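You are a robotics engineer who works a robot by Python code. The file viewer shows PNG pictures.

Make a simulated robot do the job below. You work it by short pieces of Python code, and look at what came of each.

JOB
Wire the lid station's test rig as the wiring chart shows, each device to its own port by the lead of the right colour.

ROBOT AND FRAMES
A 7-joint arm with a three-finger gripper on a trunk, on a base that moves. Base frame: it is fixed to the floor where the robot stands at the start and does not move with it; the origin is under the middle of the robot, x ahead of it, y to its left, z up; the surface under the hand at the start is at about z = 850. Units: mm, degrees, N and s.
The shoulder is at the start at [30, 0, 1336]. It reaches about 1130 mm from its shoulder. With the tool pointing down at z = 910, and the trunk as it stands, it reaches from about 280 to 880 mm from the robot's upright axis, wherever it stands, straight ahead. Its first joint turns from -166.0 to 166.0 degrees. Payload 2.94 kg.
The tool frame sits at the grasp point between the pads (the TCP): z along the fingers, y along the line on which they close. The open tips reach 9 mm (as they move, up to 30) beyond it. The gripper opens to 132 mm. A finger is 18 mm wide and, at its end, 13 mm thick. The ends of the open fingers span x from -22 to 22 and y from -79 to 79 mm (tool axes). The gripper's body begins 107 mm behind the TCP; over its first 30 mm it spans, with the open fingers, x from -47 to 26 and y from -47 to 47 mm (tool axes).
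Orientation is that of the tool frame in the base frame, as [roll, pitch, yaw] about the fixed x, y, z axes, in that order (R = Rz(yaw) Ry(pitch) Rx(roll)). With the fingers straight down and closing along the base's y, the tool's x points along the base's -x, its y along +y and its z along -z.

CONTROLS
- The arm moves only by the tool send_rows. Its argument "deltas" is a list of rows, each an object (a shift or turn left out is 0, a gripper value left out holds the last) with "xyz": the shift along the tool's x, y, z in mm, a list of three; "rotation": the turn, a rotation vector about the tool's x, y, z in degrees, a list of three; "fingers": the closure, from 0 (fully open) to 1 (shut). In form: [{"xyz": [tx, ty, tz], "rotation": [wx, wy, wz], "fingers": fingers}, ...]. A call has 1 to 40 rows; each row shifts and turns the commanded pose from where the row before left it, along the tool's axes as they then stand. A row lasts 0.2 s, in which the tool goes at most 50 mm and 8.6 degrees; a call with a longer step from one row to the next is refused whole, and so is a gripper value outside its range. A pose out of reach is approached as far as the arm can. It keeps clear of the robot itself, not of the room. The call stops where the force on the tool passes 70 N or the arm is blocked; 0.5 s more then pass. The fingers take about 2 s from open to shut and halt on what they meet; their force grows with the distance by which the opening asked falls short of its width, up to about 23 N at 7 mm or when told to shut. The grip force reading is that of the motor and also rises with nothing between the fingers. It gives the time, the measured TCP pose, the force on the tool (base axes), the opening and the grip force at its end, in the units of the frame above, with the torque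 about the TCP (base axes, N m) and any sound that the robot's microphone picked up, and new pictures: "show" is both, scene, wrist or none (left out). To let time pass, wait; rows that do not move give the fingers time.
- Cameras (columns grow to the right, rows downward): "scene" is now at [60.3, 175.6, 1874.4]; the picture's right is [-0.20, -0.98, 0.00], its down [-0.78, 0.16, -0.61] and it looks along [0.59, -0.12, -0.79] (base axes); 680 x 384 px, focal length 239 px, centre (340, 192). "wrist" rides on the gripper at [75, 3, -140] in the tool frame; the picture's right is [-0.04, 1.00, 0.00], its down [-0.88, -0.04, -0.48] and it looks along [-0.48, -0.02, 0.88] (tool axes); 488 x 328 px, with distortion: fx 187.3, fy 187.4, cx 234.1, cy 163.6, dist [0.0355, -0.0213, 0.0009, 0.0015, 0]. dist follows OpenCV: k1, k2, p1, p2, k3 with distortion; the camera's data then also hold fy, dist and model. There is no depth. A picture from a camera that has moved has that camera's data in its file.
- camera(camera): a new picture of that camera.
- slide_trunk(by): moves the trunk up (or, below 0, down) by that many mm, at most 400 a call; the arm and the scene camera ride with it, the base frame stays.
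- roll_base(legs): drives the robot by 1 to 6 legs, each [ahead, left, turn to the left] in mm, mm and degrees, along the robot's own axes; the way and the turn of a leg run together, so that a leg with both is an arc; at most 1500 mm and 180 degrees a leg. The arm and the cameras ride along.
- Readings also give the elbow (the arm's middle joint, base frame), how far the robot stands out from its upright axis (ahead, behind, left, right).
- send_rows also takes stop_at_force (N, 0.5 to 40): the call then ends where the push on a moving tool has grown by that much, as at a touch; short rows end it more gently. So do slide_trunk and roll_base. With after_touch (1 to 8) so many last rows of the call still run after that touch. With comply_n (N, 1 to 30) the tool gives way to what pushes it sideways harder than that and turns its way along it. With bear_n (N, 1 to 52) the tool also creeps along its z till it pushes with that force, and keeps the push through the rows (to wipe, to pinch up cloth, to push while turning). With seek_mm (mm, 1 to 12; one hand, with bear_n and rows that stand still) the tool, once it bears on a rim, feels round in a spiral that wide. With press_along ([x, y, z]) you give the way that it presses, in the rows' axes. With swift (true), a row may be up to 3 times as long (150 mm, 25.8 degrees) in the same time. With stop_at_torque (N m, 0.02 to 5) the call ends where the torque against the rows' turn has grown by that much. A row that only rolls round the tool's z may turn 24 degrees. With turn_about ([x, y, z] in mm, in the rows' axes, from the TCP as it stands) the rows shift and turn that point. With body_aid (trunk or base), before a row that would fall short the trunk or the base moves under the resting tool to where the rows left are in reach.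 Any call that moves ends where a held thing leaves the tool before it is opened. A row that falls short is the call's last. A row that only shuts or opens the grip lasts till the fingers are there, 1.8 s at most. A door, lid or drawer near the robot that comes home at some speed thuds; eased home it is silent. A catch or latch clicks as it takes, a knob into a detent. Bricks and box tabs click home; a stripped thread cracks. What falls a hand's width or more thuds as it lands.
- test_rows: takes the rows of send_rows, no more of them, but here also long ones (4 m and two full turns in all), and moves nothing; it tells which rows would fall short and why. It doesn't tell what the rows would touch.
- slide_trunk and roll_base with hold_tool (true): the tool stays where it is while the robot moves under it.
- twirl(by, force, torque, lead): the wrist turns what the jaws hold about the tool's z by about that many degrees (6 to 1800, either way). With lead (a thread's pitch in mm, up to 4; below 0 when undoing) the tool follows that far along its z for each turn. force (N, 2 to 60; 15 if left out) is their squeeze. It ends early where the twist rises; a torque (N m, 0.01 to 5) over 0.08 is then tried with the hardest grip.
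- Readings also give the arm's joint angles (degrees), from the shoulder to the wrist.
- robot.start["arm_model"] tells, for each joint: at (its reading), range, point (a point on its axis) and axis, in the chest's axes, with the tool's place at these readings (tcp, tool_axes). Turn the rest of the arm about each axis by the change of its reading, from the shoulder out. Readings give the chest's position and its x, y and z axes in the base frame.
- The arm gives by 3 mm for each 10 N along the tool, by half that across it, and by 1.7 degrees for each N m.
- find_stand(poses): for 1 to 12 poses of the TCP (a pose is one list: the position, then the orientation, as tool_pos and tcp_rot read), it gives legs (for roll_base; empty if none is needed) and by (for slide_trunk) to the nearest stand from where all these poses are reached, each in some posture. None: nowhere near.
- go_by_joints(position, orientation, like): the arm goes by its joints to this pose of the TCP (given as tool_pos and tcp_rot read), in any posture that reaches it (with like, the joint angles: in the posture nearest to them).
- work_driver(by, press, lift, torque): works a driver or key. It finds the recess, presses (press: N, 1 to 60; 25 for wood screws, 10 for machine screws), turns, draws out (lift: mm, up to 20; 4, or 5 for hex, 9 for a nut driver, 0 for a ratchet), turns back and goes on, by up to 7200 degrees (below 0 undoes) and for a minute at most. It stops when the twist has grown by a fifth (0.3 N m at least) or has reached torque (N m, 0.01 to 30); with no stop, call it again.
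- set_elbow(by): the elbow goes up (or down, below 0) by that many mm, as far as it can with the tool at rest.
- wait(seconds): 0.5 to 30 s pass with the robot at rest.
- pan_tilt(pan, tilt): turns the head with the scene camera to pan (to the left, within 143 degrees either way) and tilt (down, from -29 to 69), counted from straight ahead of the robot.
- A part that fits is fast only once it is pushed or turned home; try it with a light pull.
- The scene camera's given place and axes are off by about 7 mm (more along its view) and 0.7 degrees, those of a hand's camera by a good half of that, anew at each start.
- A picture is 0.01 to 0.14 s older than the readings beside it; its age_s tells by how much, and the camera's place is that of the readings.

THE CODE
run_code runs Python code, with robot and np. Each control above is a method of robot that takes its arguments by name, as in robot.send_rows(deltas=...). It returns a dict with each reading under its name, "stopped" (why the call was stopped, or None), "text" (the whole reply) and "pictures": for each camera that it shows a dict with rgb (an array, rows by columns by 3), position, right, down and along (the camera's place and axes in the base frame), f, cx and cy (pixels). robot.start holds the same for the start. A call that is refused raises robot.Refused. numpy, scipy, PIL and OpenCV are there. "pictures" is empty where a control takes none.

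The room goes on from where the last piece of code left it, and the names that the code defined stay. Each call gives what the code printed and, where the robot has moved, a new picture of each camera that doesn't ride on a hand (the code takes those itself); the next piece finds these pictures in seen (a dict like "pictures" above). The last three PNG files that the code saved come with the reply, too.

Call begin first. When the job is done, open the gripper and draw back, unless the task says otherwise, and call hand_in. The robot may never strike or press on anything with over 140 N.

Request:
begin()

```text
The code runs in /workdir/runs/start0.
time: 0.0
tool_pos: [470.8, 82.3, 1208.4]
tcp_rot: [-179.9, -0.1, 179.9]
contact_force: [0.6, 0.6, -0.8]
torque: [-0.01, -0.02, 0.02]
grip_width: 131.9
finger_force: 0.1
joint angles: [-10.4, -0.4, 24.2, 112.3, 0.0, 43.8, 10.4]
elbow: [152.5, 23.0, 1748.6]
trunk travel left (down, up): [-400.0, 140.0]
robot x, y, heading: [-0.4, -4.3, 0.0]
stands out: [529.0, 270.0, 277.0, 270.0]
chest position: [4.0, 1.6, 1335.5]
chest axes: [[1.0, 0.0, -0.0034], [0.0, 1.0, -0.0015], [0.0034, 0.0015, 1.0]]
head pan, tilt: [-11.7, 52.4]
at 0 s; pictures: scene
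```

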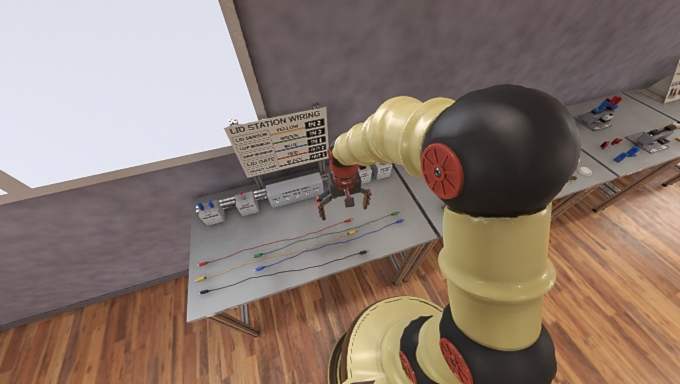

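```python
from PIL import Image
import json
print({k:v for k,v in robot.start.items() if k not in ('pictures','text')})
def save(p,name,scale=2,crop=None):
    im=Image.fromarray(np.asarray(p['rgb']).astype(np.uint8))
    if crop: im=im.crop(crop)
    im=im.resize((int(im.width*scale),int(im.height*scale)),Image.LANCZOS)
    im.save(name)
r=robot.camera(camera='wrist')
print(r.keys())
p=r['pictures']['wrist']
print({k:v for k,v in p.items() if k!='rgb'})
save(p,'w.png',3)
r=robot.camera(camera='scene')
ps=r['pictures']['scene']
print({k:v for k,v in ps.items() if k!='rgb'})
save(ps,'s.png',5,(170,90,460,330))
```

```text
{'stopped': None, 'time': 0.0, 'tool_pos': [470.8, 82.3, 1208.4], 'tcp_rot': [-179.9, -0.1, 179.9], 'contact_force': [0.6, 0.6, -0.8], 'torque': [-0.01, -0.02, 0.02], 'grip_width': 131.9, 'finger_force': 0.1, 'joint angles': [-10.4, -0.4, 24.2, 112.3, 0.0, 43.8, 10.4], 'elbow': [152.5, 23.0, 1748.6], 'trunk travel left (down, up)': [-400.0, 140.0], 'robot x, y, heading': [-0.4, -4.3, 0.0], 'stands out': [529.0, 270.0, 277.0, 270.0], 'chest position': [4.0, 1.6, 1335.5], 'chest axes': [[1.0, 0.0, -0.0034], [0.0, 1.0, -0.0015], [0.0034, 0.0015, 1.0]], 'head pan, tilt': [-11.7, 52.4], 'arm_model': {'at': [-10.39, -0.37, 24.18, 112.29, 0.0, 43.77, 10.38], 'range': [[-164.0, 164.0], [-84.0, 118.0], [-26.0, 95.0], [2.0, 147.0], [-164.0, 164.0], [-115.0, 115.0], [-172.0, 172.0]], 'point': [[26.0, -1.7, -176.8], [25.4, -2.0, 1.2], [23.2, -2.6, 224.8], [148.7, 20.3, 413.0], [268.5, 42.3, 347.1], [460.7, 77.7, 145.6], [461.1, 77.8, 75.6]], 'axis': [[0.0034, 0.0015, -1.0], [-0.1803, 0.9836, 0.0008], [-0.1803, 0.9836, 0.0008], [-0.1803, 0.9836, 0.0008], [0.6846, 0.1261, -0.7179], [-0.1803, 0.9836, 0.0008], [0.0058, 0.0019, -1.0]], 'slides': [False, False, False, False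, False, False, False], 'tcp': [462.2, 78.2, -122.4], 'tool_axes': [[-1.0, -0.0001, -0.0058], [-0.0001, 1.0, 0.0019], [0.0058, 0.0019, -1.0]]}}
dict_keys(['stopped', 'text', 'taken', 'pictures'])
{'position': array([ 394.1,   85.1, 1348.1]), 'right': array([ 0.0433,  0.9991, -0.0013]), 'down': array([ 0.8797, -0.0375,  0.4741]), 'along': array([ 0.4736, -0.0217, -0.8805]), 'f': 187.3, 'cx': 234.1, 'cy': 163.6, 'fy': 187.4, 'dist': array([ 0.0355, -0.0213,  0.0009,  0.0015,  0.    ]), 'model': 'radial', 'age_s': 0.04}
{'position': array([  60.3,  175.6, 1874.4]), 'right': array([-0.2021, -0.9794,  0.0021]), 'down': array([-0.7783,  0.1593, -0.6073]), 'along': array([ 0.5945, -0.1244, -0.7944]), 'f': 239.0, 'cx': 340.0, 'cy': 192.0, 'age_s': 0.037}
at 0 s; pictures: w.png, s.png
```

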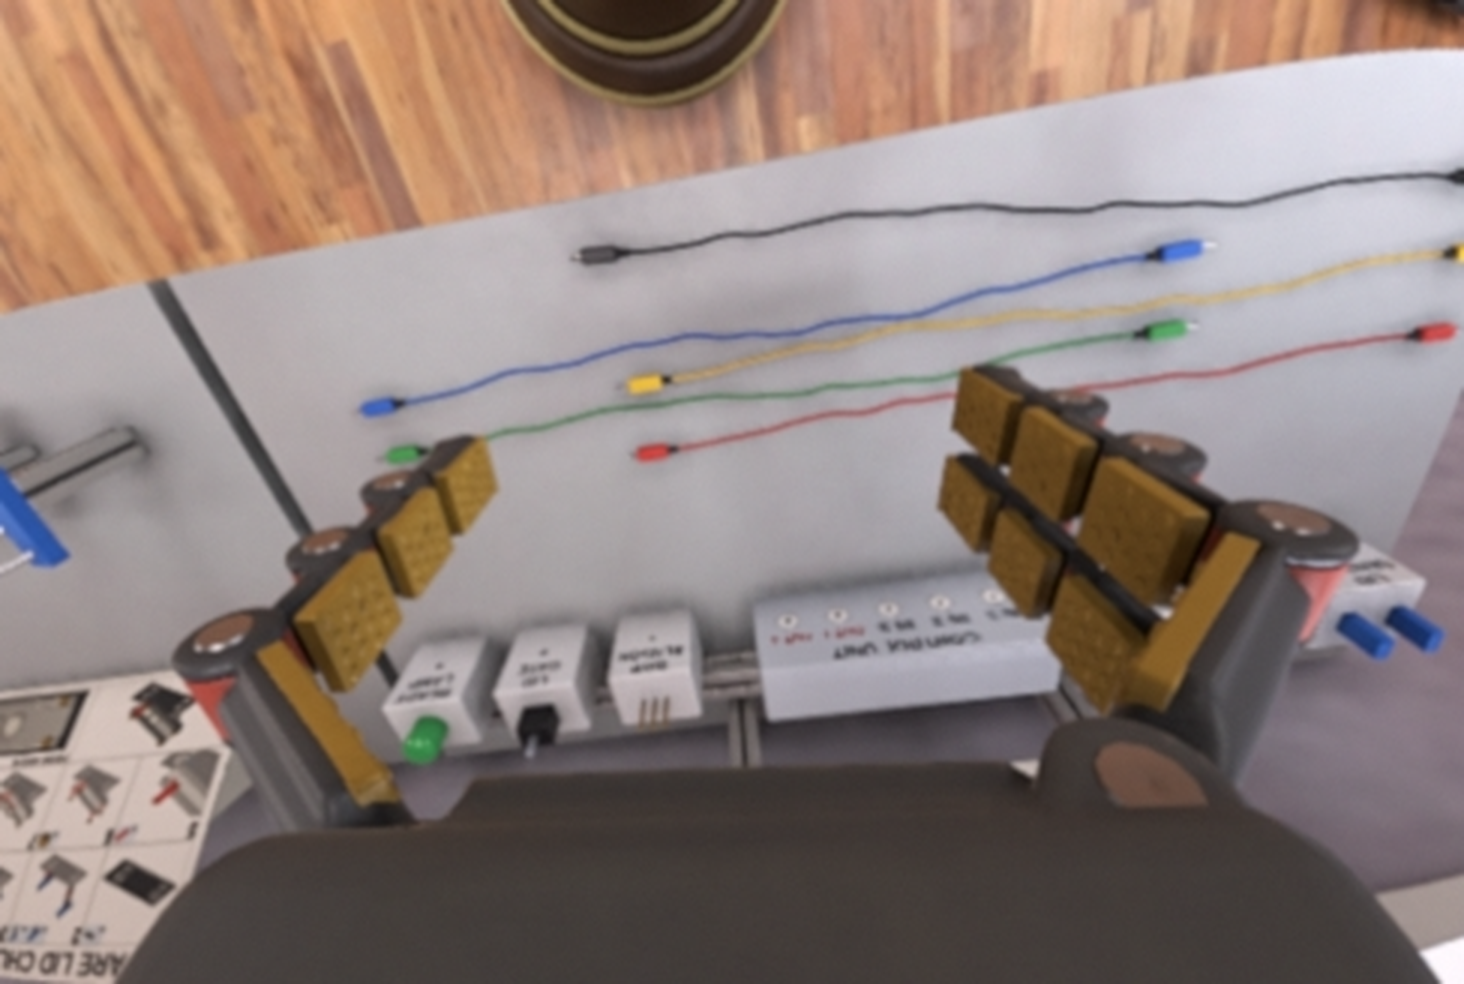

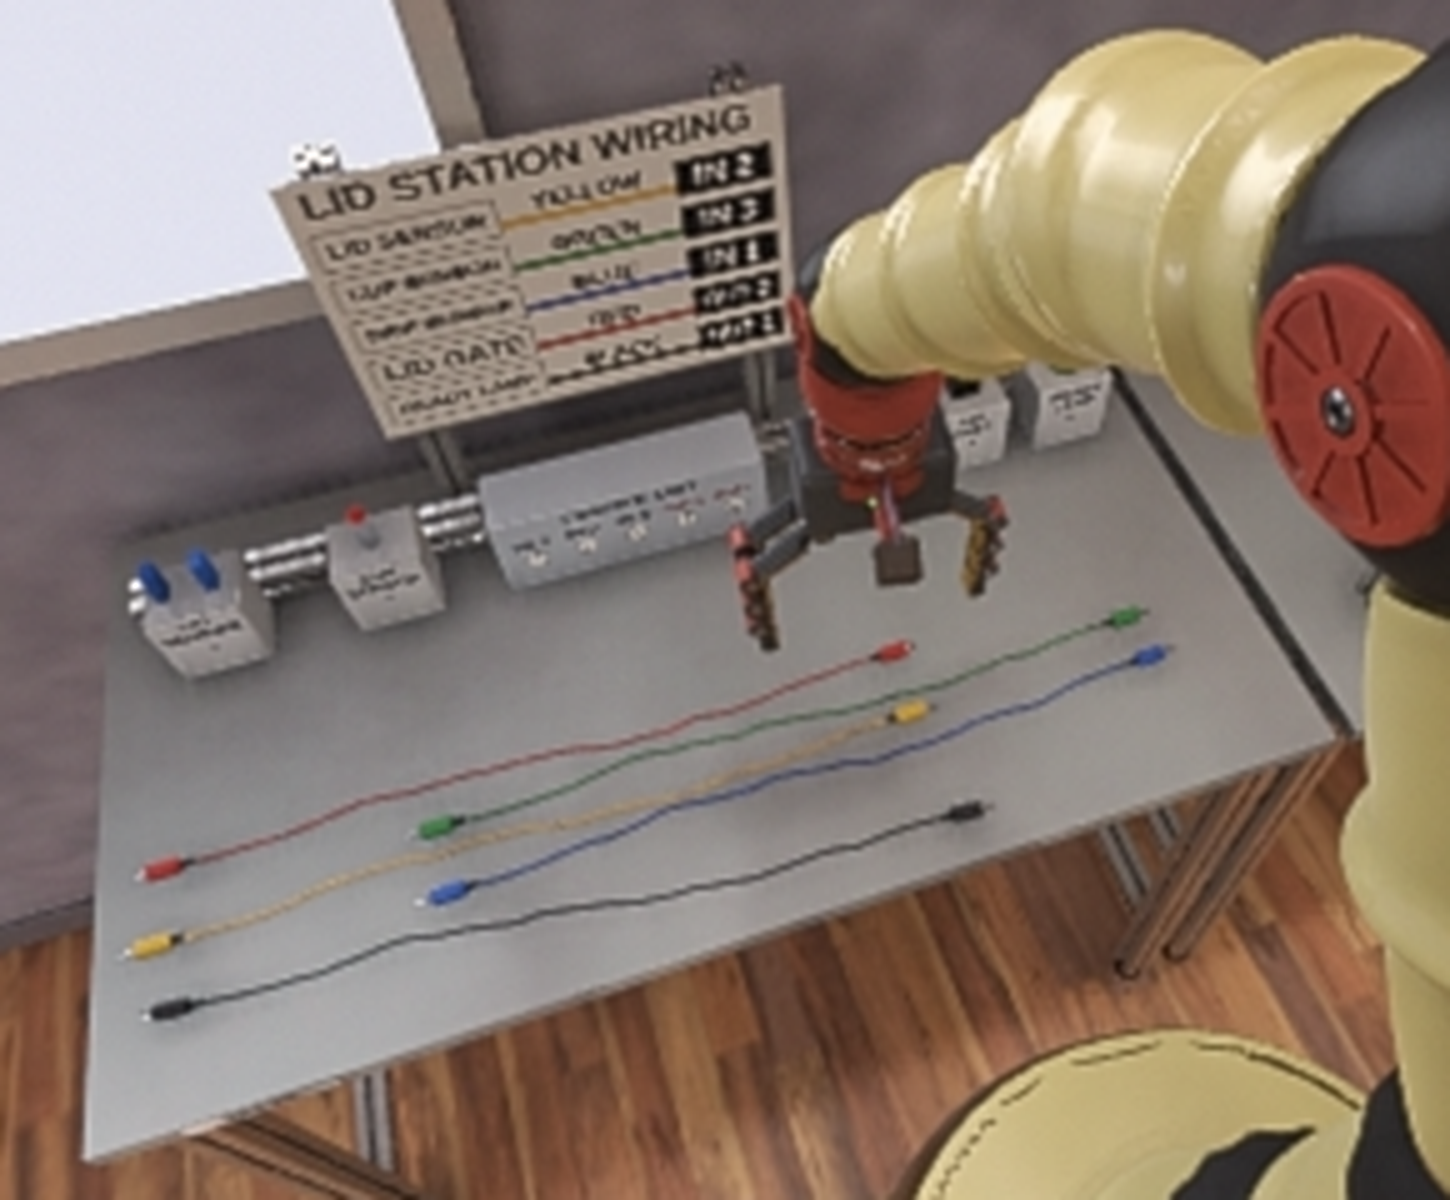

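```python
import cv2, time
from scipy.spatial.transform import Rotation as Rot
def RR(rpy): return Rot.from_euler('xyz',rpy,degrees=True).as_matrix()
def rpy(R): return Rot.from_matrix(R).as_euler('xyz',degrees=True)
def Kd(p):
    K=np.array([[p['f'],0,p['cx']],[0,p.get('fy',p['f']),p['cy']],[0,0,1.]])
    return K,np.array(p.get('dist',np.zeros(5)),float)
def camR(p): return np.array([p['right'],p['down'],p['along']],float).T
def ray(p,uv):
    K,d=Kd(p)
    n=cv2.undistortPointsIter(np.array([[uv]],float),K,d,None,None,(cv2.TERM_CRITERIA_COUNT|cv2.TERM_CRITERIA_EPS,50,1e-9))[0,0]
    v=camR(p)@np.array([n[0],n[1],1.]); return np.array(p['position'],float),v/np.linalg.norm(v)
def onz(p,uv,z):
    o,v=ray(p,uv); return o+v*(z-o[2])/v[2]
def proj(p,X):
    X=np.atleast_2d(np.array(X,float)); K,d=Kd(p)
    c=(X-np.array(p['position']))@camR(p)
    return cv2.projectPoints(c,np.zeros(3),np.zeros(3),K,d)[0][:,0]
def tri(obs):
    A=np.zeros((3,3));b=np.zeros(3)
    for p,uv in obs:
        o,v=ray(p,uv);M=np.eye(3)-np.outer(v,v);A+=M;b+=M@o
    X=np.linalg.solve(A,b)
    return X,[np.round(proj(p,X)[0]-uv,1) for p,uv in obs]
np.set_printoptions(precision=2,suppress=True,linewidth=150)
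pw0=p; ps0=ps
S=lambda u,v:(170+(u+.5)/5-.5,90+(v+.5)/5-.5)
W=lambda u,v:((u+.5)/3-.5,(v+.5)/3-.5)
pairs={'blackR':((965,812),(598,255)),'blueR':((1150,657),(378,407)),'greenR':((1125,617),(403,455)),'yelR':((910,713),(645,384)),'redR':((893,653),(652,452)),
'blueL':((447,892),(1180,250)),'greenL':((437,827),(1165,330)),'redL':((160,869),(1435,332)),
'out1?':((735,505),(787,621)),'p4':((687,517),(838,615)),'p3':((637,531),(888,609)),'p2':((587,544),(939,603)),'p1':((538,558),(993,596))}
for k,(a,b) in pairs.items():
    print(k,tri([(ps0,S(*a)),(pw0,W(*b))]),onz(ps0,S(*a),856),onz(pw0,W(*b),856))
for k,a in {'yelL':(152,946),'blkL':(170,1008),'corner':(85,1160),'cornerR':(1350,735),'back':(112,545),'lidbase':(190,678),'lidbase2':(275,657),'cu':(515,590)}.items():
    print(k,onz(ps0,S(*a),850))
```

```text
blackR (array([429.33,   9.22, 954.49]), [array([-1.3,  0.3]), array([-2.9,  0.1])]) [469.1  -14.84 856.  ] [438.22  -2.72 856.  ]
blueR (array([ 556.77, -209.46,  892.74]), [array([-1.1,  2.6]), array([-3.2,  4.2])]) [ 588.14 -234.44  856.  ] [ 558.04 -220.5   856.  ]
greenR (array([ 606.92, -205.48,  884.87]), [array([-0.8,  2.7]), array([-2.5,  4.4])]) [ 637.17 -226.03  856.  ] [ 606.54 -212.12  856.  ]
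yelR (array([ 497.03,   40.24, 1013.04]), [array([-1.,  0.]), array([-2.3, -0.3])]) [575.81  10.71 856.  ] [546.39  25.24 856.  ]
redR (array([ 503.24,   53.39, 1101.79]), [array([-0.6, -0.1]), array([-1.4, -0.4])]) [643.28  11.89 856.  ] [613.44  25.72 856.  ]
blueL (array([455.38, 421.33, 916.24]), [array([1.2, 1.6]), array([2. , 3.3])]) [488.49 441.67 856.  ] [456.28 460.93 856.  ]
greenL (array([512.39, 429.99, 915.76]), [array([1. , 1.8]), array([1.7, 3.5])]) [550.22 450.37 856.  ] [519.49 470.36 856.  ]
redL (array([525.84, 658.36, 902.37]), [array([0.9, 2.3]), array([1.5, 4.1])]) [559.59 686.7  856.  ] [528.66 707.94 856.  ]
out1? (array([788.73, 146.01, 921.35]), [array([-0.7,  2.8]), array([-1.6,  4.7])]) [857.01 137.7  856.  ] [828.4  160.26 856.  ]
p4 (array([769.06, 193.1 , 938.47]), [array([-0.4,  3. ]), array([-1.1,  5.2])]) [851.21 190.29 856.  ] [821.83 217.   856.  ]
p3 (array([764.93, 241.5 , 935.64]), [array([-0.2,  2.9]), array([-0.7,  4.9])]) [843.29 244.4  856.  ] [815.23 271.63 856.  ]
p2 (array([760.15, 289.45, 934.42]), [array([-0. ,  2.8]), array([-0.4,  4.9])]) [836.82 297.46 856.  ] [808.72 326.33 856.  ]
p1 (array([748.45, 334.78, 940.48]), [array([0.1, 2.8]), array([-0.1,  5. ])]) [828.95 348.68 856.  ] [801.01 382.95 856.  ]
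yelL [494.   686.86 850.  ]
blkL [438.51 665.16 850.  ]
corner [335.44 713.36 850.  ]
cornerR [ 472.65 -392.4   850.  ]
back [940.57 788.99 850.  ]
lidbase [756.89 688.18 850.  ]
lidbase2 [764.74 609.15 850.  ]
cu [797.57 374.68 850.  ]
at 0 s; pictures: none, as the robot has not moved
```

```python
ST={'r':robot.start}
LOG=[]
def upd(r):
    if 'tool_pos' in r: ST['r']=r
    return r
def pose():
    r=ST['r']; return np.array(r['tool_pos'],float),RR(r['tcp_rot'])
def brief(r=None):
    r=r or ST['r']
    print('t',r['time'],'pos',r['tool_pos'],'rot',r['tcp_rot'],'F',r['contact_force'],'T',r['torque'],'w',r['grip_width'],'ff',r['finger_force'],'stop',r['stopped'],'J',r['joint angles'])
def rows_to(P0,R0,P1,R1,step=35,astep=6,fingers=None,n=None):
    rv=Rot.from_matrix(R0.T@R1).as_rotvec()
    n=n or max(1,int(np.ceil(max(np.linalg.norm(P1-P0)/step,np.degrees(np.linalg.norm(rv))/astep))))
    rows=[];R=R0.copy();dR=Rot.from_rotvec(rv/n).as_matrix()
    for i in range(n):
        row={'xyz':[float(x) for x in R.T@((P1-P0)/n)],'rotation':[float(x) for x in np.degrees(rv/n)]}
        if fingers is not None: row['fingers']=float(fingers)
        rows.append(row);R=R@dR
    return rows
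def mv(P=None,R=None,step=35,astep=6,fingers=None,quiet=False,tail=0,**kw):
    P0,R0=pose();P=P0 if P is None else np.array(P,float);R=R0 if R is None else R
    rows=rows_to(P0,R0,P,R,step,astep,fingers)+[{}]*tail
    for i in range(0,len(rows),40):
        r=upd(robot.send_rows(deltas=rows[i:i+40],**kw))
        if r['stopped']: break
    if not quiet or r['stopped']: brief(r)
    return r
def test(P,R,P0=None,R0=None):
    a,b=pose()
    rows=rows_to(a,b,np.array(P,float),R,45,8)
    print(robot.test_rows(deltas=rows[:40])['text'])
Rdown=np.diag([-1.,1,-1])
def Rz(a): return Rot.from_euler('z',a,degrees=True).as_matrix()
def Ry(a): return Rot.from_euler('y',a,degrees=True).as_matrix()
def Rx(a): return Rot.from_euler('x',a,degrees=True).as_matrix()
def Rt(yaw,tilt): # fingers lean toward heading 'yaw' by tilt; camera on the rear side
    return Rz(yaw)@Ry(-tilt)@Rdown
PICS={}
def shot(name,scale=3,crop=None,flip=True,saveit=True):
    p=robot.camera(camera='wrist')['pictures']['wrist']
    p=dict(p);p['tp'],p['tR']=pose();PICS[name]=p
    if saveit: show(p,name,scale,crop,flip)
    return p
def show(p,name,scale=3,crop=None,flip=True):
    a=np.asarray(p['rgb']).astype(np.uint8)
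    if flip: a=a[::-1,::-1]
    im=Image.fromarray(a)
    if crop: im=im.crop(crop)
    im=im.resize((int(im.width*scale),int(im.height*scale)),Image.BICUBIC);im.save(name+'.png')
def F(u,v,scale=3,crop=(0,0)): # pixel in flipped, scaled picture -> raw pixel
    return np.array([487-(crop[0]+(u+.5)/scale-.5),327-(crop[1]+(v+.5)/scale-.5)])
print(Rt(7,60))
test([600,270,1200],Rt(7,70))
```

```text
[[-0.5  -0.12  0.86]
 [-0.06  0.99  0.11]
 [-0.87  0.   -0.5 ]]
every row is in reach
at 0 s; pictures: scene
```

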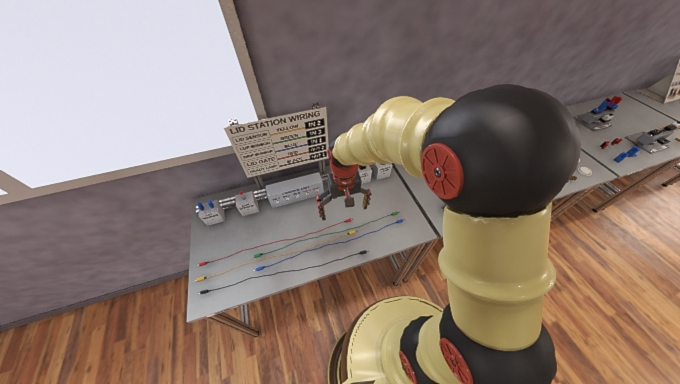

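```python
mv([640,250,1210],Rt(7,75))
shot('chart1')
```

```text
t 3.9 pos [638.2, 250.4, 1212.1] rot [179.5, 75.2, -173.3] F [0.5, 0.2, -0.2] T [-0.01, -0.02, 0.01] w 131.9 ff 0.1 stop None J [-31.7, -26.9, 93.0, 75.5, -143.0, 42.0, 157.5]
at 4 s; pictures: scene, chart1.png
```

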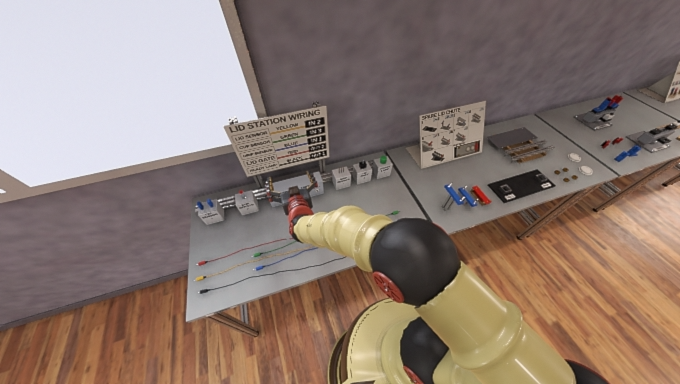

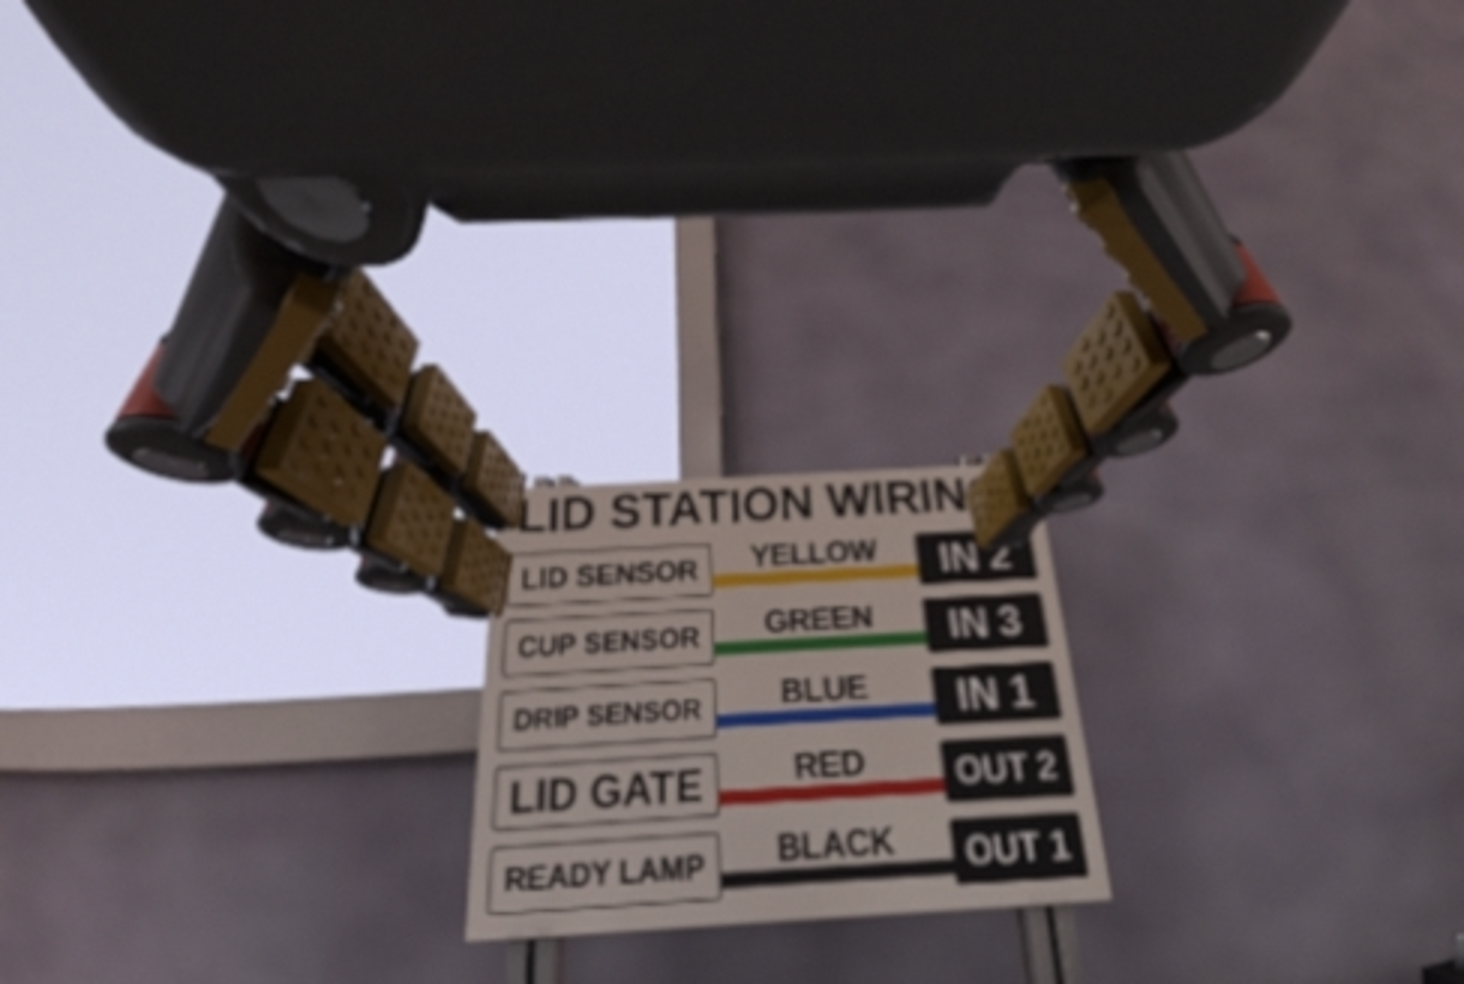

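```python
mv([640,240,1050],Rt(7,35),tail=2)
shot('cu1')
mv([660,240,960],Rt(7,35),tail=2)
shot('cu2')
```

```text
t 6.7 pos [640.5, 238.5, 1050.8] rot [-179.8, 34.8, -172.9] F [-0.2, -0.4, -0.6] T [0.01, 0.0, -0.01] w 131.9 ff 0.1 stop None J [-25.5, 9.7, 59.5, 81.2, -110.5, 11.2, 126.1]
t 8.0 pos [661.2, 240.7, 958.0] rot [180.0, 35.3, -173.1] F [0.0, -0.2, -0.5] T [-0.02, -0.02, -0.01] w 131.9 ff 0.0 stop None J [-24.8, 15.9, 74.4, 60.7, -116.6, 11.3, 131.9]
at 8 s; pictures: scene, cu1.png, cu2.png
```

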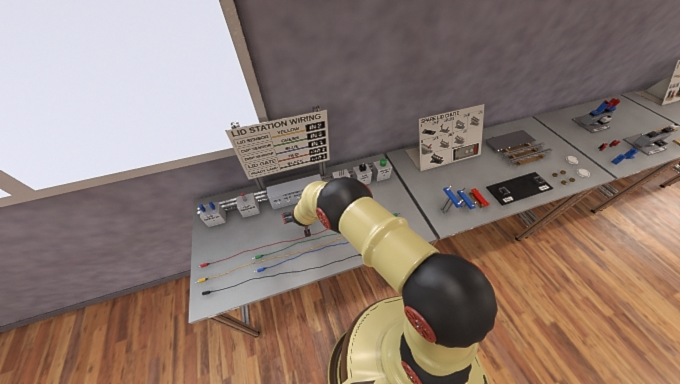

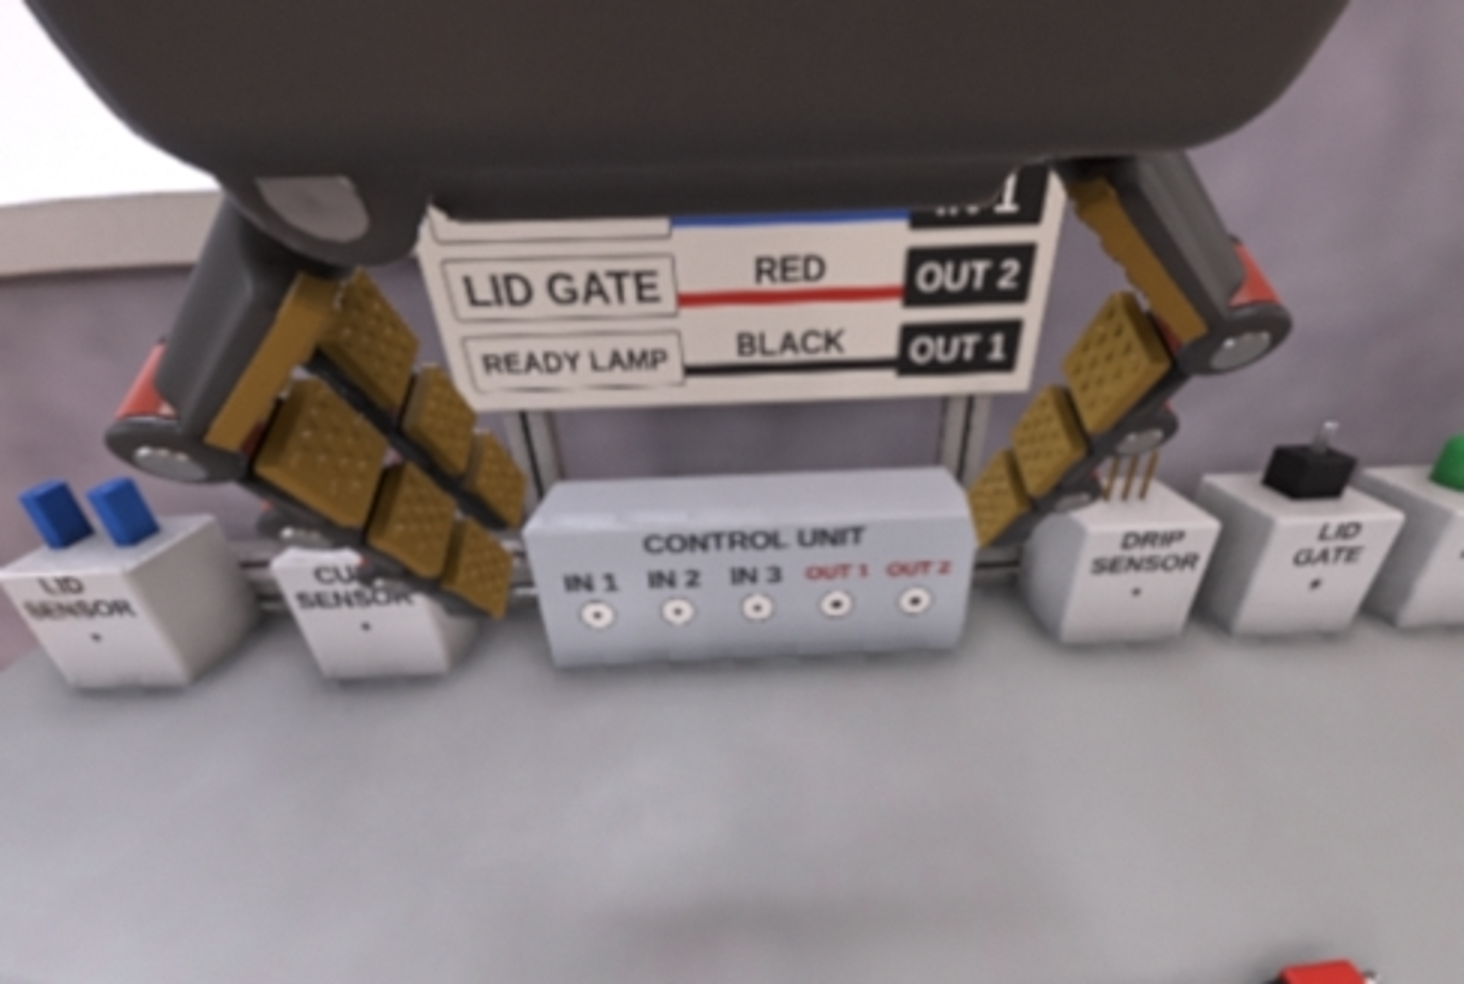

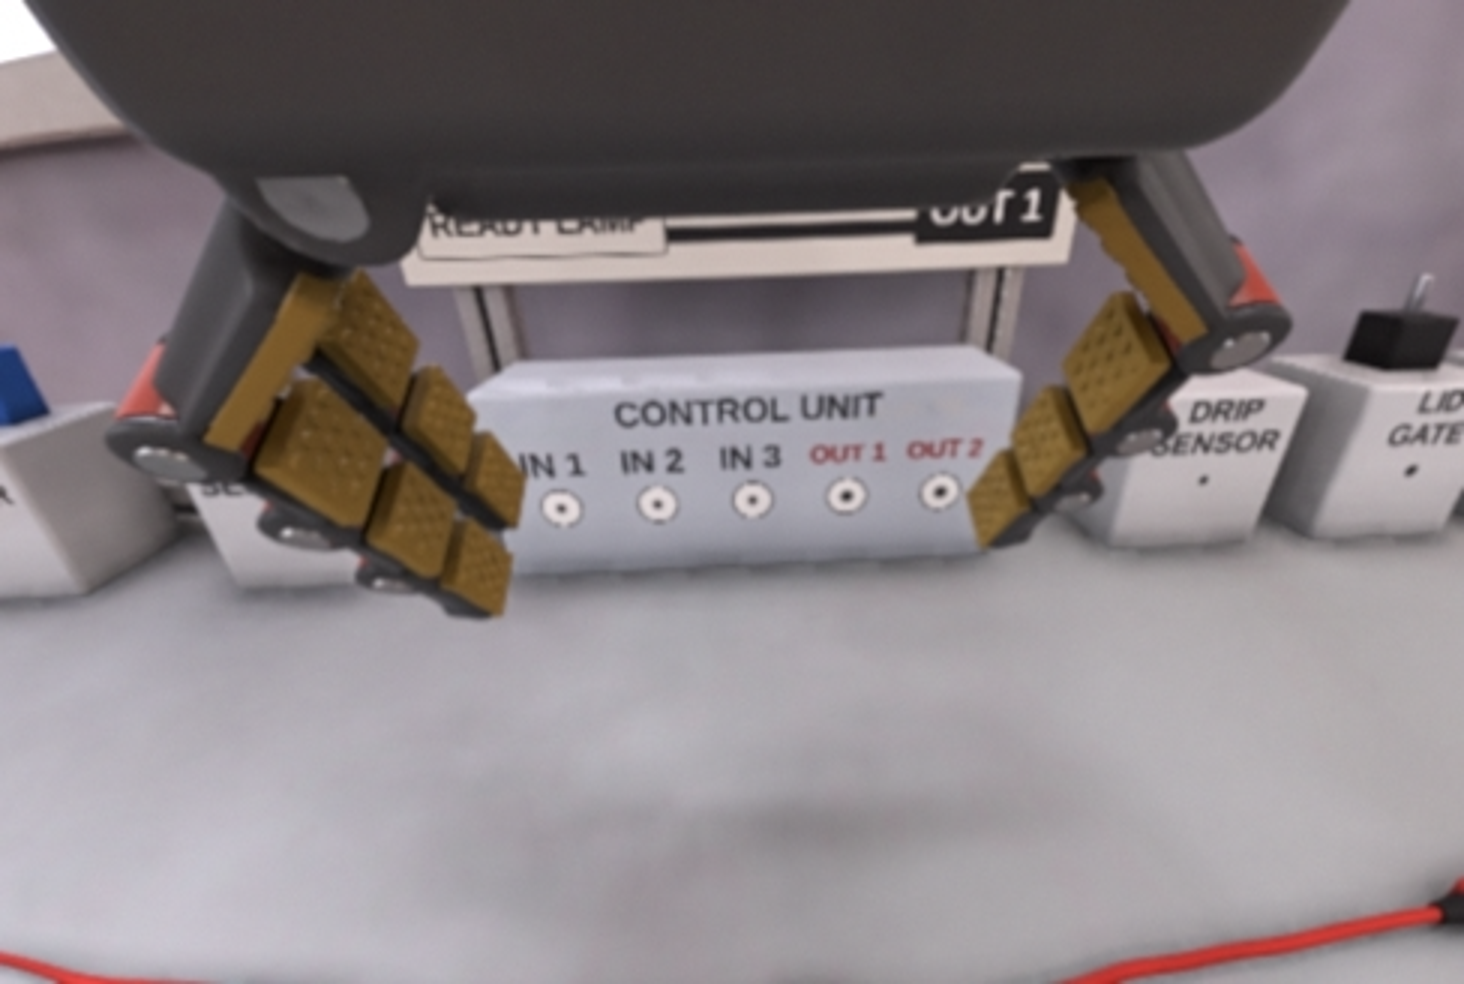

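```python
c1=[(597,615),(678,611),(757,608),(836,604),(914,601)]
c2=[(561,509),(658,504),(753,500),(846,496),(940,492)]
c0=[(993,596),(939,603),(888,609),(838,615),(787,621)]
names=['IN1','IN2','IN3','OUT1','OUT2']
SK={}
for n,a,b,c in zip(names,c1,c2,c0):
    X,e=tri([(PICS['cu1'],F(*a)),(PICS['cu2'],F(*b)),(pw0,np.array(W(*c)))]);SK[n]=X
    print(n,X,e)
print(tri([(PICS['cu1'],F(1136,592)),(PICS['cu2'],F(1204,481)),(pw0,np.array(W(652,638)))]))
print(tri([(PICS['cu1'],F(1315,583)),(PICS['cu2'],F(1411,470)),(pw0,np.array(W(544,651)))]))
print(ST['r']['text'])
for k in PICS:
    p=PICS[k];print(p['tR'].T@(p['position']-p['tp']),p['tR'].T@camR(p))
```

```text
IN1 [770.46 357.13 893.59] [array([ 0.7, -0.5]), array([1.1, 0.7]), array([-1.1,  0.2])]
IN2 [776.54 305.87 894.28] [array([ 0.4, -0.4]), array([0.5, 0.6]), array([-0.6,  0. ])]
IN3 [781.86 255.69 894.83] [array([ 0.3, -0.4]), array([0.4, 0.6]), array([-0.4, -0. ])]
OUT1 [788.17 205.88 894.91] [array([ 0.4, -0.5]), array([-0. ,  0.6]), array([-0.2,  0. ])]
OUT2 [796.8  154.98 893.01] [array([ 0. , -0.5]), array([-0.2,  0.2]), array([0.1, 0.3])]
(array([815.62,  11.67, 892.34]), [array([ 0.1, -0.6]), array([-0.6,  0. ]), array([0.1, 0.4])])
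(array([ 830.43, -106.3 ,  892.72]), [array([-0.1, -0.9]), array([-1.2, -0.4]), array([0.3, 0.9])])
time: 8.0
tool_pos: [661.2, 240.7, 958.0]
tcp_rot: [180.0, 35.3, -173.1]
contact_force: [0.0, -0.2, -0.5]
mean force: [0.38, 0.18, -0.37]
torque: [-0.02, -0.02, -0.01]
grip_width: 131.9
finger_force: 0.0
joint angles: [-24.8, 15.9, 74.4, 60.7, -116.6, 11.3, 131.9]
elbow: [286.3, 121.0, 1524.2]
joints allow a turn about the tool's z of: [90.0, -340.0]
trunk travel left (down, up): [-406.0, 134.0]
robot x, y, heading: [-0.4, -4.3, 0.0]
stands out: [683.0, 270.0, 325.0, 270.0]
chest position: [5.1, 3.6, 1349.1]
chest axes: [[1.0, 0.0, -0.0043], [0.0, 1.0, -0.0026], [0.0043, 0.0026, 1.0]]
head pan, tilt: [-11.7, 52.4]
[  74.03    3.48 -141.98] [[-0.04 -0.88 -0.47]
 [ 1.   -0.04 -0.02]
 [ 0.   -0.48  0.88]]
[  76.09    2.6  -140.94] [[-0.04 -0.88 -0.47]
 [ 1.   -0.04 -0.02]
 [-0.   -0.48  0.88]]
[  75.03    2.15 -142.33] [[-0.04 -0.88 -0.47]
 [ 1.   -0.04 -0.02]
 [-0.   -0.47  0.88]]
at 8 s; pictures: none, as the robot has not moved
```

```python
for i in range(4):
    r=upd(robot.wait(seconds=0.5));brief()
    c=robot.camera(camera='wrist');p=c['pictures']['wrist'];P,R=pose()
    print(c['taken'],p['position'],R.T@(p['position']-P),rpy(R.T@camR(p)))
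print(c['text'])
P,R=np.array(robot.start['tool_pos']),RR(robot.start['tcp_rot'])
print(R.T@(pw0['position']-P),rpy(R.T@camR(pw0)))
```

```text
t 8.5 pos [661.1, 240.6, 959.2] rot [179.9, 35.0, -173.0] F [-0.1, -0.3, -1.0] T [-0.01, -0.01, -0.01] w 131.9 ff 0.1 stop None J [-24.7, 15.8, 74.6, 60.6, -116.7, 11.3, 131.9]
 [ 519.1  225.9 1029.8] [  76.43    2.96 -139.7 ] [-28.56   0.    92.57]
t 9.0 pos [661.2, 240.7, 959.1] rot [179.9, 35.0, -173.0] F [-0.4, -0.6, 0.2] T [0.02, -0.01, 0.03] w 131.9 ff 0.1 stop None J [-24.7, 15.9, 74.6, 60.5, -116.7, 11.3, 131.9]
 [ 519.2  225.9 1029.8] [  76.38    2.86 -139.78] [-28.56   0.    92.58]
t 9.5 pos [661.2, 240.6, 959.2] rot [179.9, 35.0, -173.0] F [-0.3, 0.2, -0.7] T [0.02, -0.02, 0.04] w 131.9 ff 0.0 stop None J [-24.7, 15.9, 74.6, 60.5, -116.7, 11.3, 131.9]
 [ 519.1  225.9 1029.8] [  76.51    2.97 -139.75] [-28.56   0.    92.58]
t 10.0 pos [661.1, 240.6, 959.2] rot [179.9, 35.0, -173.0] F [-0.6, -0.6, -0.3] T [0.0, 0.0, -0.02] w 131.9 ff 0.1 stop None J [-24.7, 15.9, 74.6, 60.5, -116.7, 11.3, 131.9]
 [ 519.1  225.9 1029.8] [  76.43    2.96 -139.7 ] [-28.56   0.01  92.58]
taken
[  76.95    2.42 -139.57] [-28.4    0.03  92.38]
at 10 s; pictures: scene
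```

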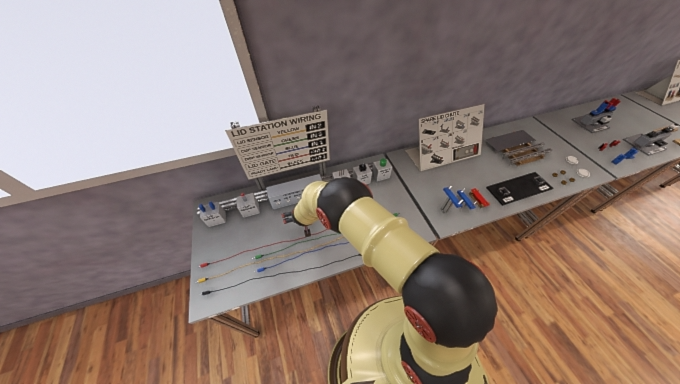

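```python
def settle(s=0.5): return upd(robot.wait(seconds=s))
def look(name,P,R,saveit=False,**kw):
    mv(P,R,quiet=True,**kw);settle();return shot(name,saveit=saveit)
CAL=[]
views=[([700,250,960],Rt(7,35)),([720,300,940],Rt(7,25)),([720,210,940],Rt(7,25)),([700,240,1000],Rt(7,15)),([690,250,990],Rt(7,50)),
([700,200,970],Rt(32,30)),([700,300,970],Rt(-18,30)),([690,250,980],Rt(7,30)@Rz(25)),([690,250,980],Rt(7,30)@Rz(-25)),([660,250,1000],Rt(7,5)),([730,255,930],Rt(7,35))]
for i,(P,R) in enumerate(views):
    n='cal%d'%i;look(n,P,R);CAL.append(n);brief()
def sheet(ns,name,cols=3,scale=1.0):
    ims=[np.asarray(PICS[n]['rgb'])[::-1,::-1] for n in ns]
    while len(ims)%cols: ims.append(np.zeros_like(ims[0]))
    a=np.vstack([np.hstack(ims[i:i+cols]) for i in range(0,len(ims),cols)])
    Image.fromarray(a.astype(np.uint8)).resize((int(a.shape[1]*scale),int(a.shape[0]*scale))).save(name+'.png')
sheet(CAL,'sheet')
show(PICS['cal10'],'cal10')
```

```text
t 11.4 pos [700.1, 250.4, 958.4] rot [179.9, 35.1, -173.1] F [0.5, -0.3, 0.5] T [0.01, -0.03, 0.0] w 131.9 ff 0.1 stop None J [-24.1, 23.8, 65.1, 60.8, -111.9, 10.5, 126.5]
t 13.2 pos [720.4, 299.1, 943.6] rot [-179.9, 24.9, -173.1] F [0.7, -0.8, -0.3] T [-0.03, 0.01, 0.0] w 131.9 ff 0.1 stop None J [-26.3, 53.4, 13.7, 84.1, -59.5, 9.4, 76.9]
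t 14.8 pos [718.6, 209.1, 939.6] rot [-179.9, 24.9, -173.2] F [0.2, 0.5, 0.4] T [0.01, 0.0, 0.01] w 131.9 ff 0.0 stop None J [-18.8, 43.7, 29.7, 80.1, -71.5, 5.3, 82.3]
t 16.9 pos [699.5, 240.8, 998.4] rot [179.9, 15.1, -172.8] F [-0.4, 0.0, 0.2] T [0.0, 0.03, -0.03] w 131.9 ff 0.2 stop None J [-21.0, 55.9, -8.3, 99.9, -11.3, 17.8, 24.2]
t 19.7 pos [688.8, 250.5, 990.6] rot [179.9, 49.8, -173.2] F [-0.2, -1.1, -0.1] T [0.05, 0.01, -0.03] w 131.9 ff 0.1 stop None J [-26.1, 13.7, 69.1, 70.5, -145.5, 26.1, 161.0]
t 22.1 pos [701.5, 198.3, 968.7] rot [-179.9, 30.4, -147.8] F [0.6, -0.5, 0.0] T [-0.01, -0.01, 0.01] w 131.9 ff 0.0 stop None J [-12.7, 10.3, 89.6, 37.3, -144.2, -16.6, 128.4]
t 25.1 pos [699.0, 299.9, 969.9] rot [-179.6, 29.8, 162.4] F [0.0, -0.3, 0.2] T [-0.02, 0.01, -0.01] w 131.9 ff 0.1 stop None J [-32.1, 54.9, 6.5, 90.0, -71.0, 23.9, 115.3]
t 27.3 pos [689.7, 248.4, 981.4] rot [166.4, 27.1, 158.6] F [0.3, -0.6, 0.1] T [0.05, 0.0, -0.01] w 131.9 ff 0.1 stop None J [-23.8, 35.1, 34.9, 84.6, -113.9, 9.3, 153.9]
t 30.8 pos [690.9, 251.4, 980.0] rot [-166.4, 27.0, -144.7] F [-0.2, 1.1, 0.6] T [0.02, 0.04, 0.0] w 131.9 ff 0.1 stop None J [-23.9, 41.2, 23.6, 91.7, -124.8, 10.0, 115.0]
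t 33.7 pos [661.2, 250.8, 999.3] rot [180.0, 5.5, -173.0] F [-0.6, 0.0, -0.6] T [0.01, -0.02, -0.03] w 131.9 ff 0.0 stop None J [-22.1, 58.5, -11.8, 99.6, -2.7, 28.0, 17.4]
t 37.0 pos [727.1, 254.5, 929.1] rot [179.7, 34.5, -173.2] F [-0.1, -0.3, 0.6] T [-0.03, -0.01, -0.02] w 131.9 ff 0.0 stop None J [-23.2, 35.6, 47.8, 68.6, -122.3, 10.6, 136.6]
at 37 s; pictures: scene, sheet.png, cal10.png
```

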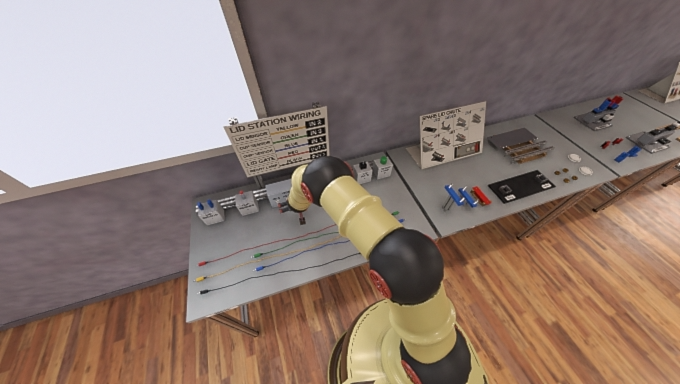

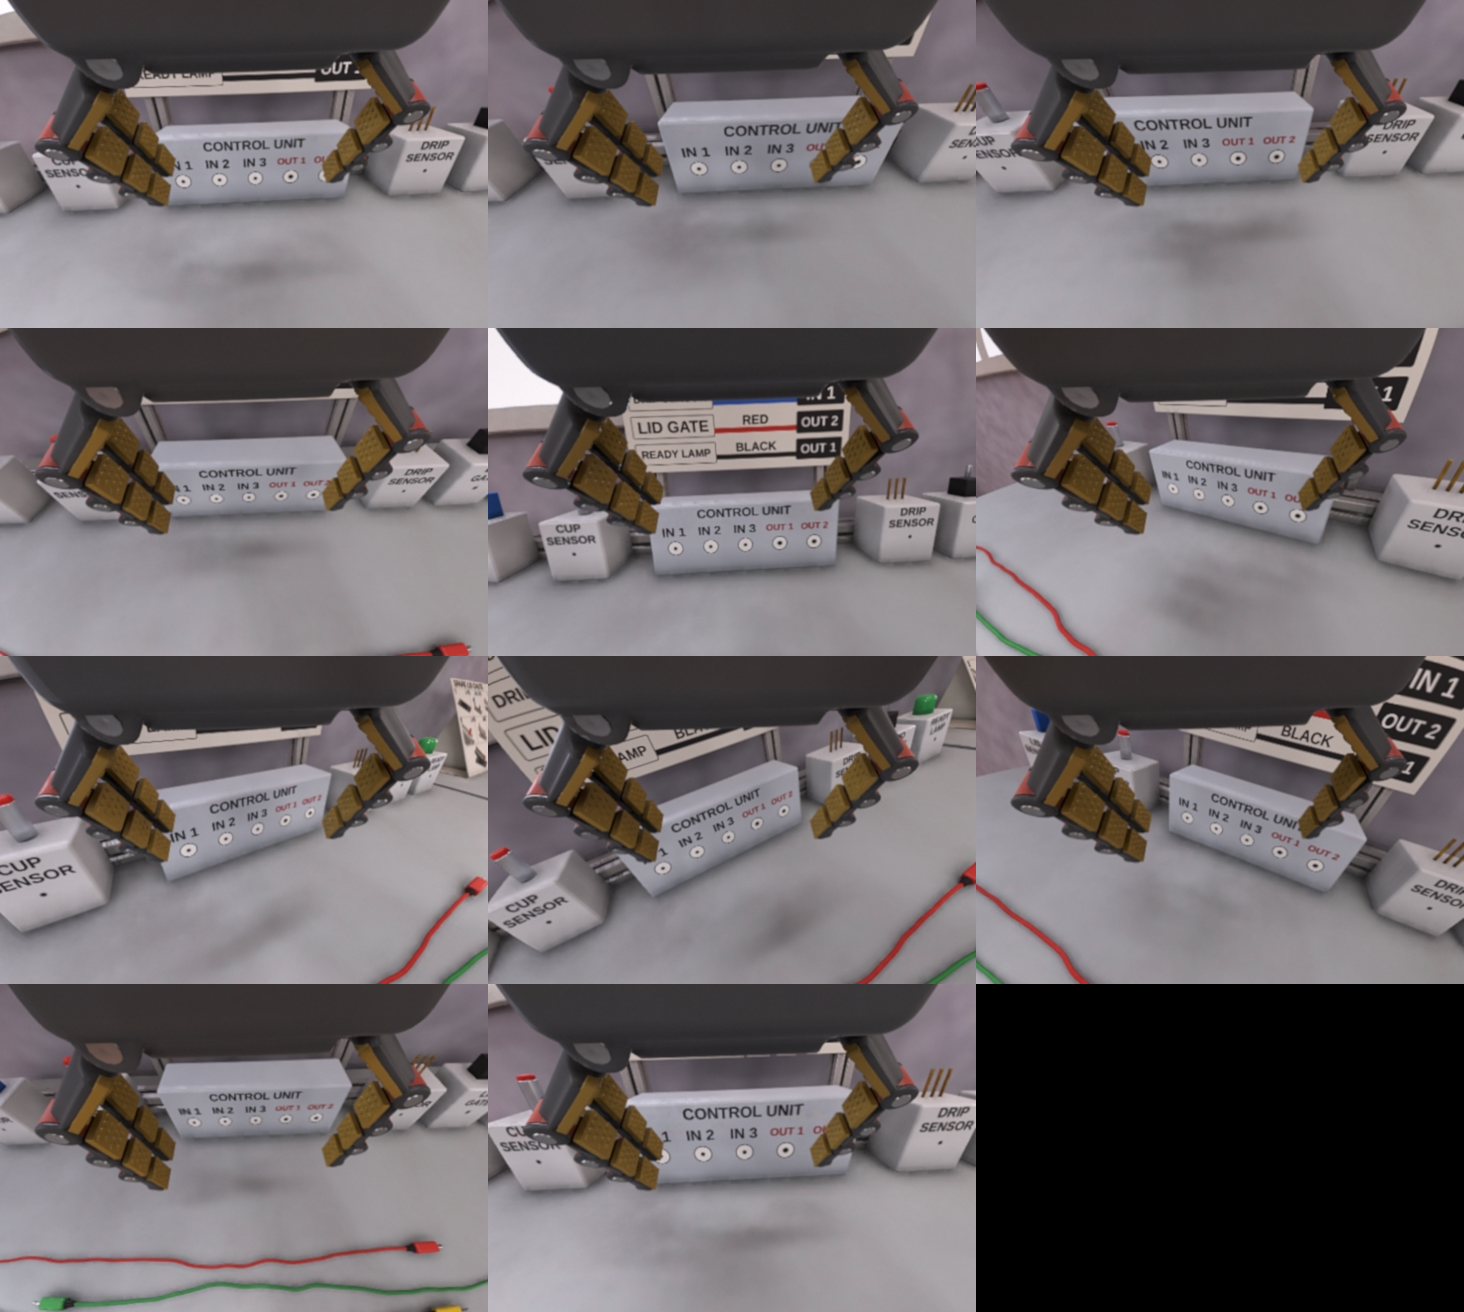

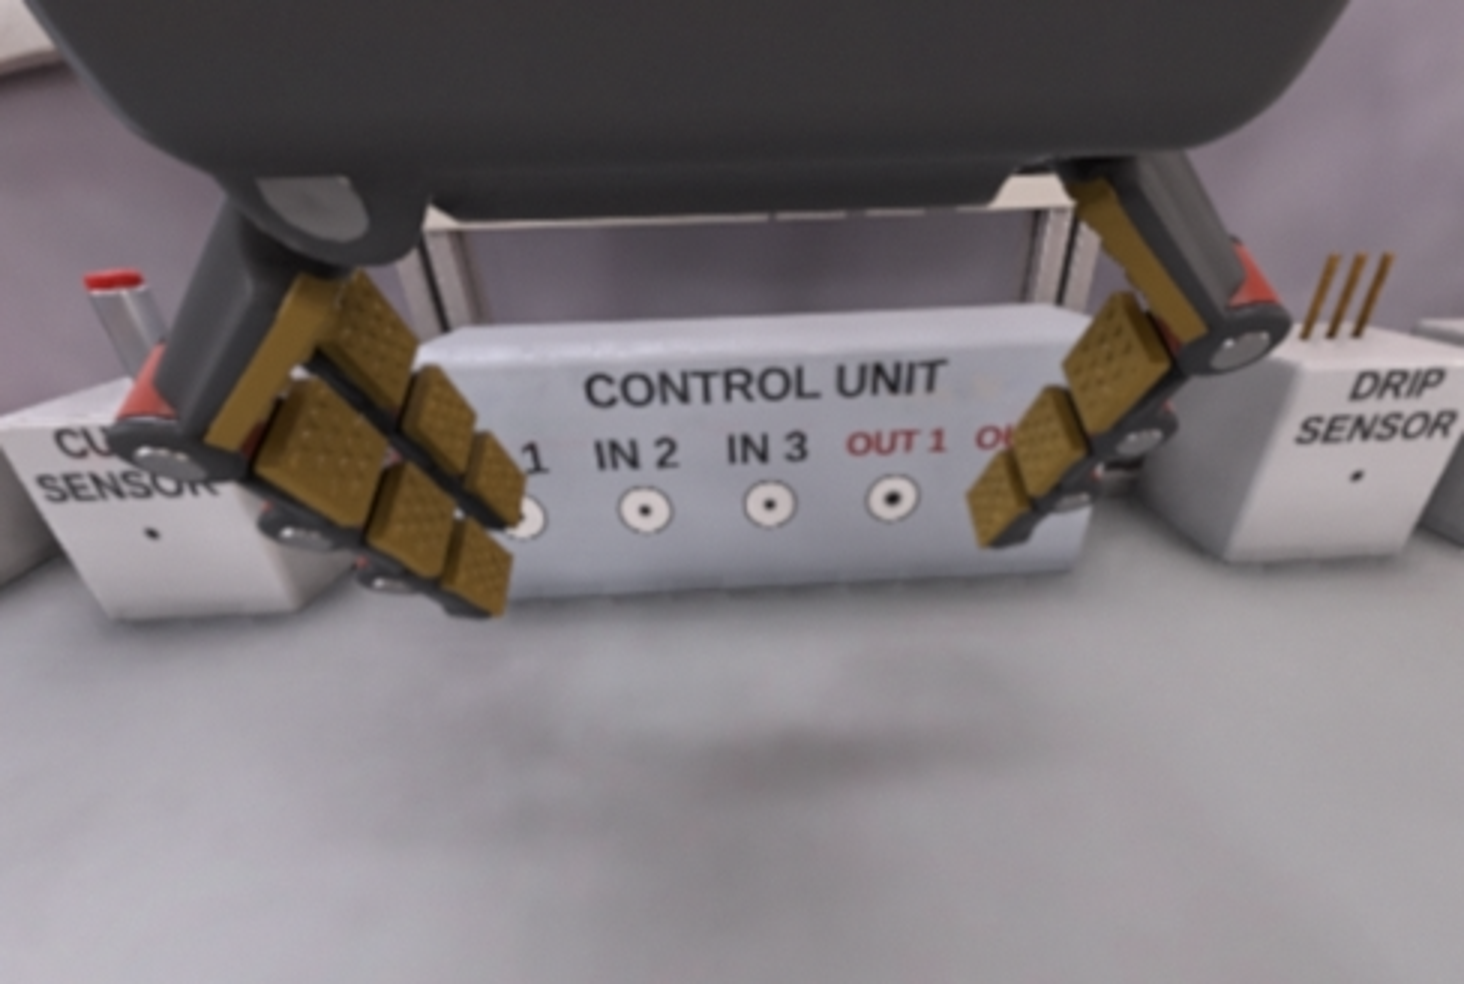

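```python
views=[([670,480,960],Rt(7,35)),([650,620,960],Rt(7,30)),([660,560,1000],Rt(7,45)),([690,520,935],Rt(15,30)),([720,30,970],Rt(7,35)),([740,-100,950],Rt(7,30)),([740,-190,960],Rt(7,35)),([720,-140,1000],Rt(-10,45))]
for i,(P,R) in enumerate(views):
    n='dev%d'%i;look(n,P,R);CAL.append(n);brief()
sheet(['dev%d'%i for i in range(8)],'sheet')
```

```text
t 39.9 pos [669.1, 481.6, 958.1] rot [-179.8, 34.8, -172.8] F [0.4, 0.4, -0.4] T [-0.01, -0.03, -0.03] w 131.9 ff 0.1 stop None J [-43.4, 51.8, 19.4, 75.3, -79.3, 20.2, 109.7]
t 41.9 pos [651.3, 619.7, 960.6] rot [179.8, 30.6, -173.3] F [0.7, 0.0, 0.1] T [0.03, -0.02, 0.0] w 131.9 ff 0.1 stop None J [-51.1, 68.4, 3.0, 61.1, -42.7, 31.5, 78.4]
t 44.0 pos [659.3, 560.3, 1001.1] rot [-179.9, 44.5, -173.0] F [0.1, -0.2, 0.4] T [0.01, -0.01, -0.01] w 131.9 ff 0.1 stop None J [-50.5, 54.3, 17.2, 71.8, -88.3, 29.0, 122.1]
t 45.7 pos [690.8, 517.6, 934.3] rot [-179.8, 30.0, -165.0] F [0.2, -0.1, 0.0] T [-0.02, 0.02, 0.03] w 131.9 ff 0.0 stop None J [-42.4, 65.4, 3.6, 73.7, -54.8, 16.5, 77.7]
t 50.3 pos [723.6, 29.7, 969.0] rot [180.0, 35.3, -172.7] F [0.0, -0.6, 0.4] T [-0.01, 0.05, -0.01] w 131.9 ff 0.1 stop None J [-1.0, 6.9, 85.4, 49.9, -122.3, -4.5, 117.3]
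t 52.7 pos [740.1, -98.8, 951.7] rot [179.7, 30.2, -172.9] F [-0.3, -0.5, -0.1] T [0.01, -0.03, -0.01] w 131.9 ff 0.0 stop None J [11.5, 19.8, 70.0, 53.1, -129.8, -12.4, 114.4]
t 54.8 pos [739.4, -188.7, 958.3] rot [180.0, 34.7, -173.2] F [-0.1, 0.3, -0.1] T [-0.01, 0.02, 0.0] w 131.9 ff 0.1 stop None J [20.4, 16.9, 78.0, 43.5, -122.0, -17.9, 100.4]
t 59.0 pos [719.4, -141.4, 1000.3] rot [179.8, 45.1, 170.0] F [0.4, -1.0, -0.1] T [0.0, 0.03, 0.01] w 131.9 ff 0.2 stop None J [12.3, 4.8, 96.5, 42.0, -11.8, -8.8, 10.0]
at 59 s; pictures: scene, sheet.png
```

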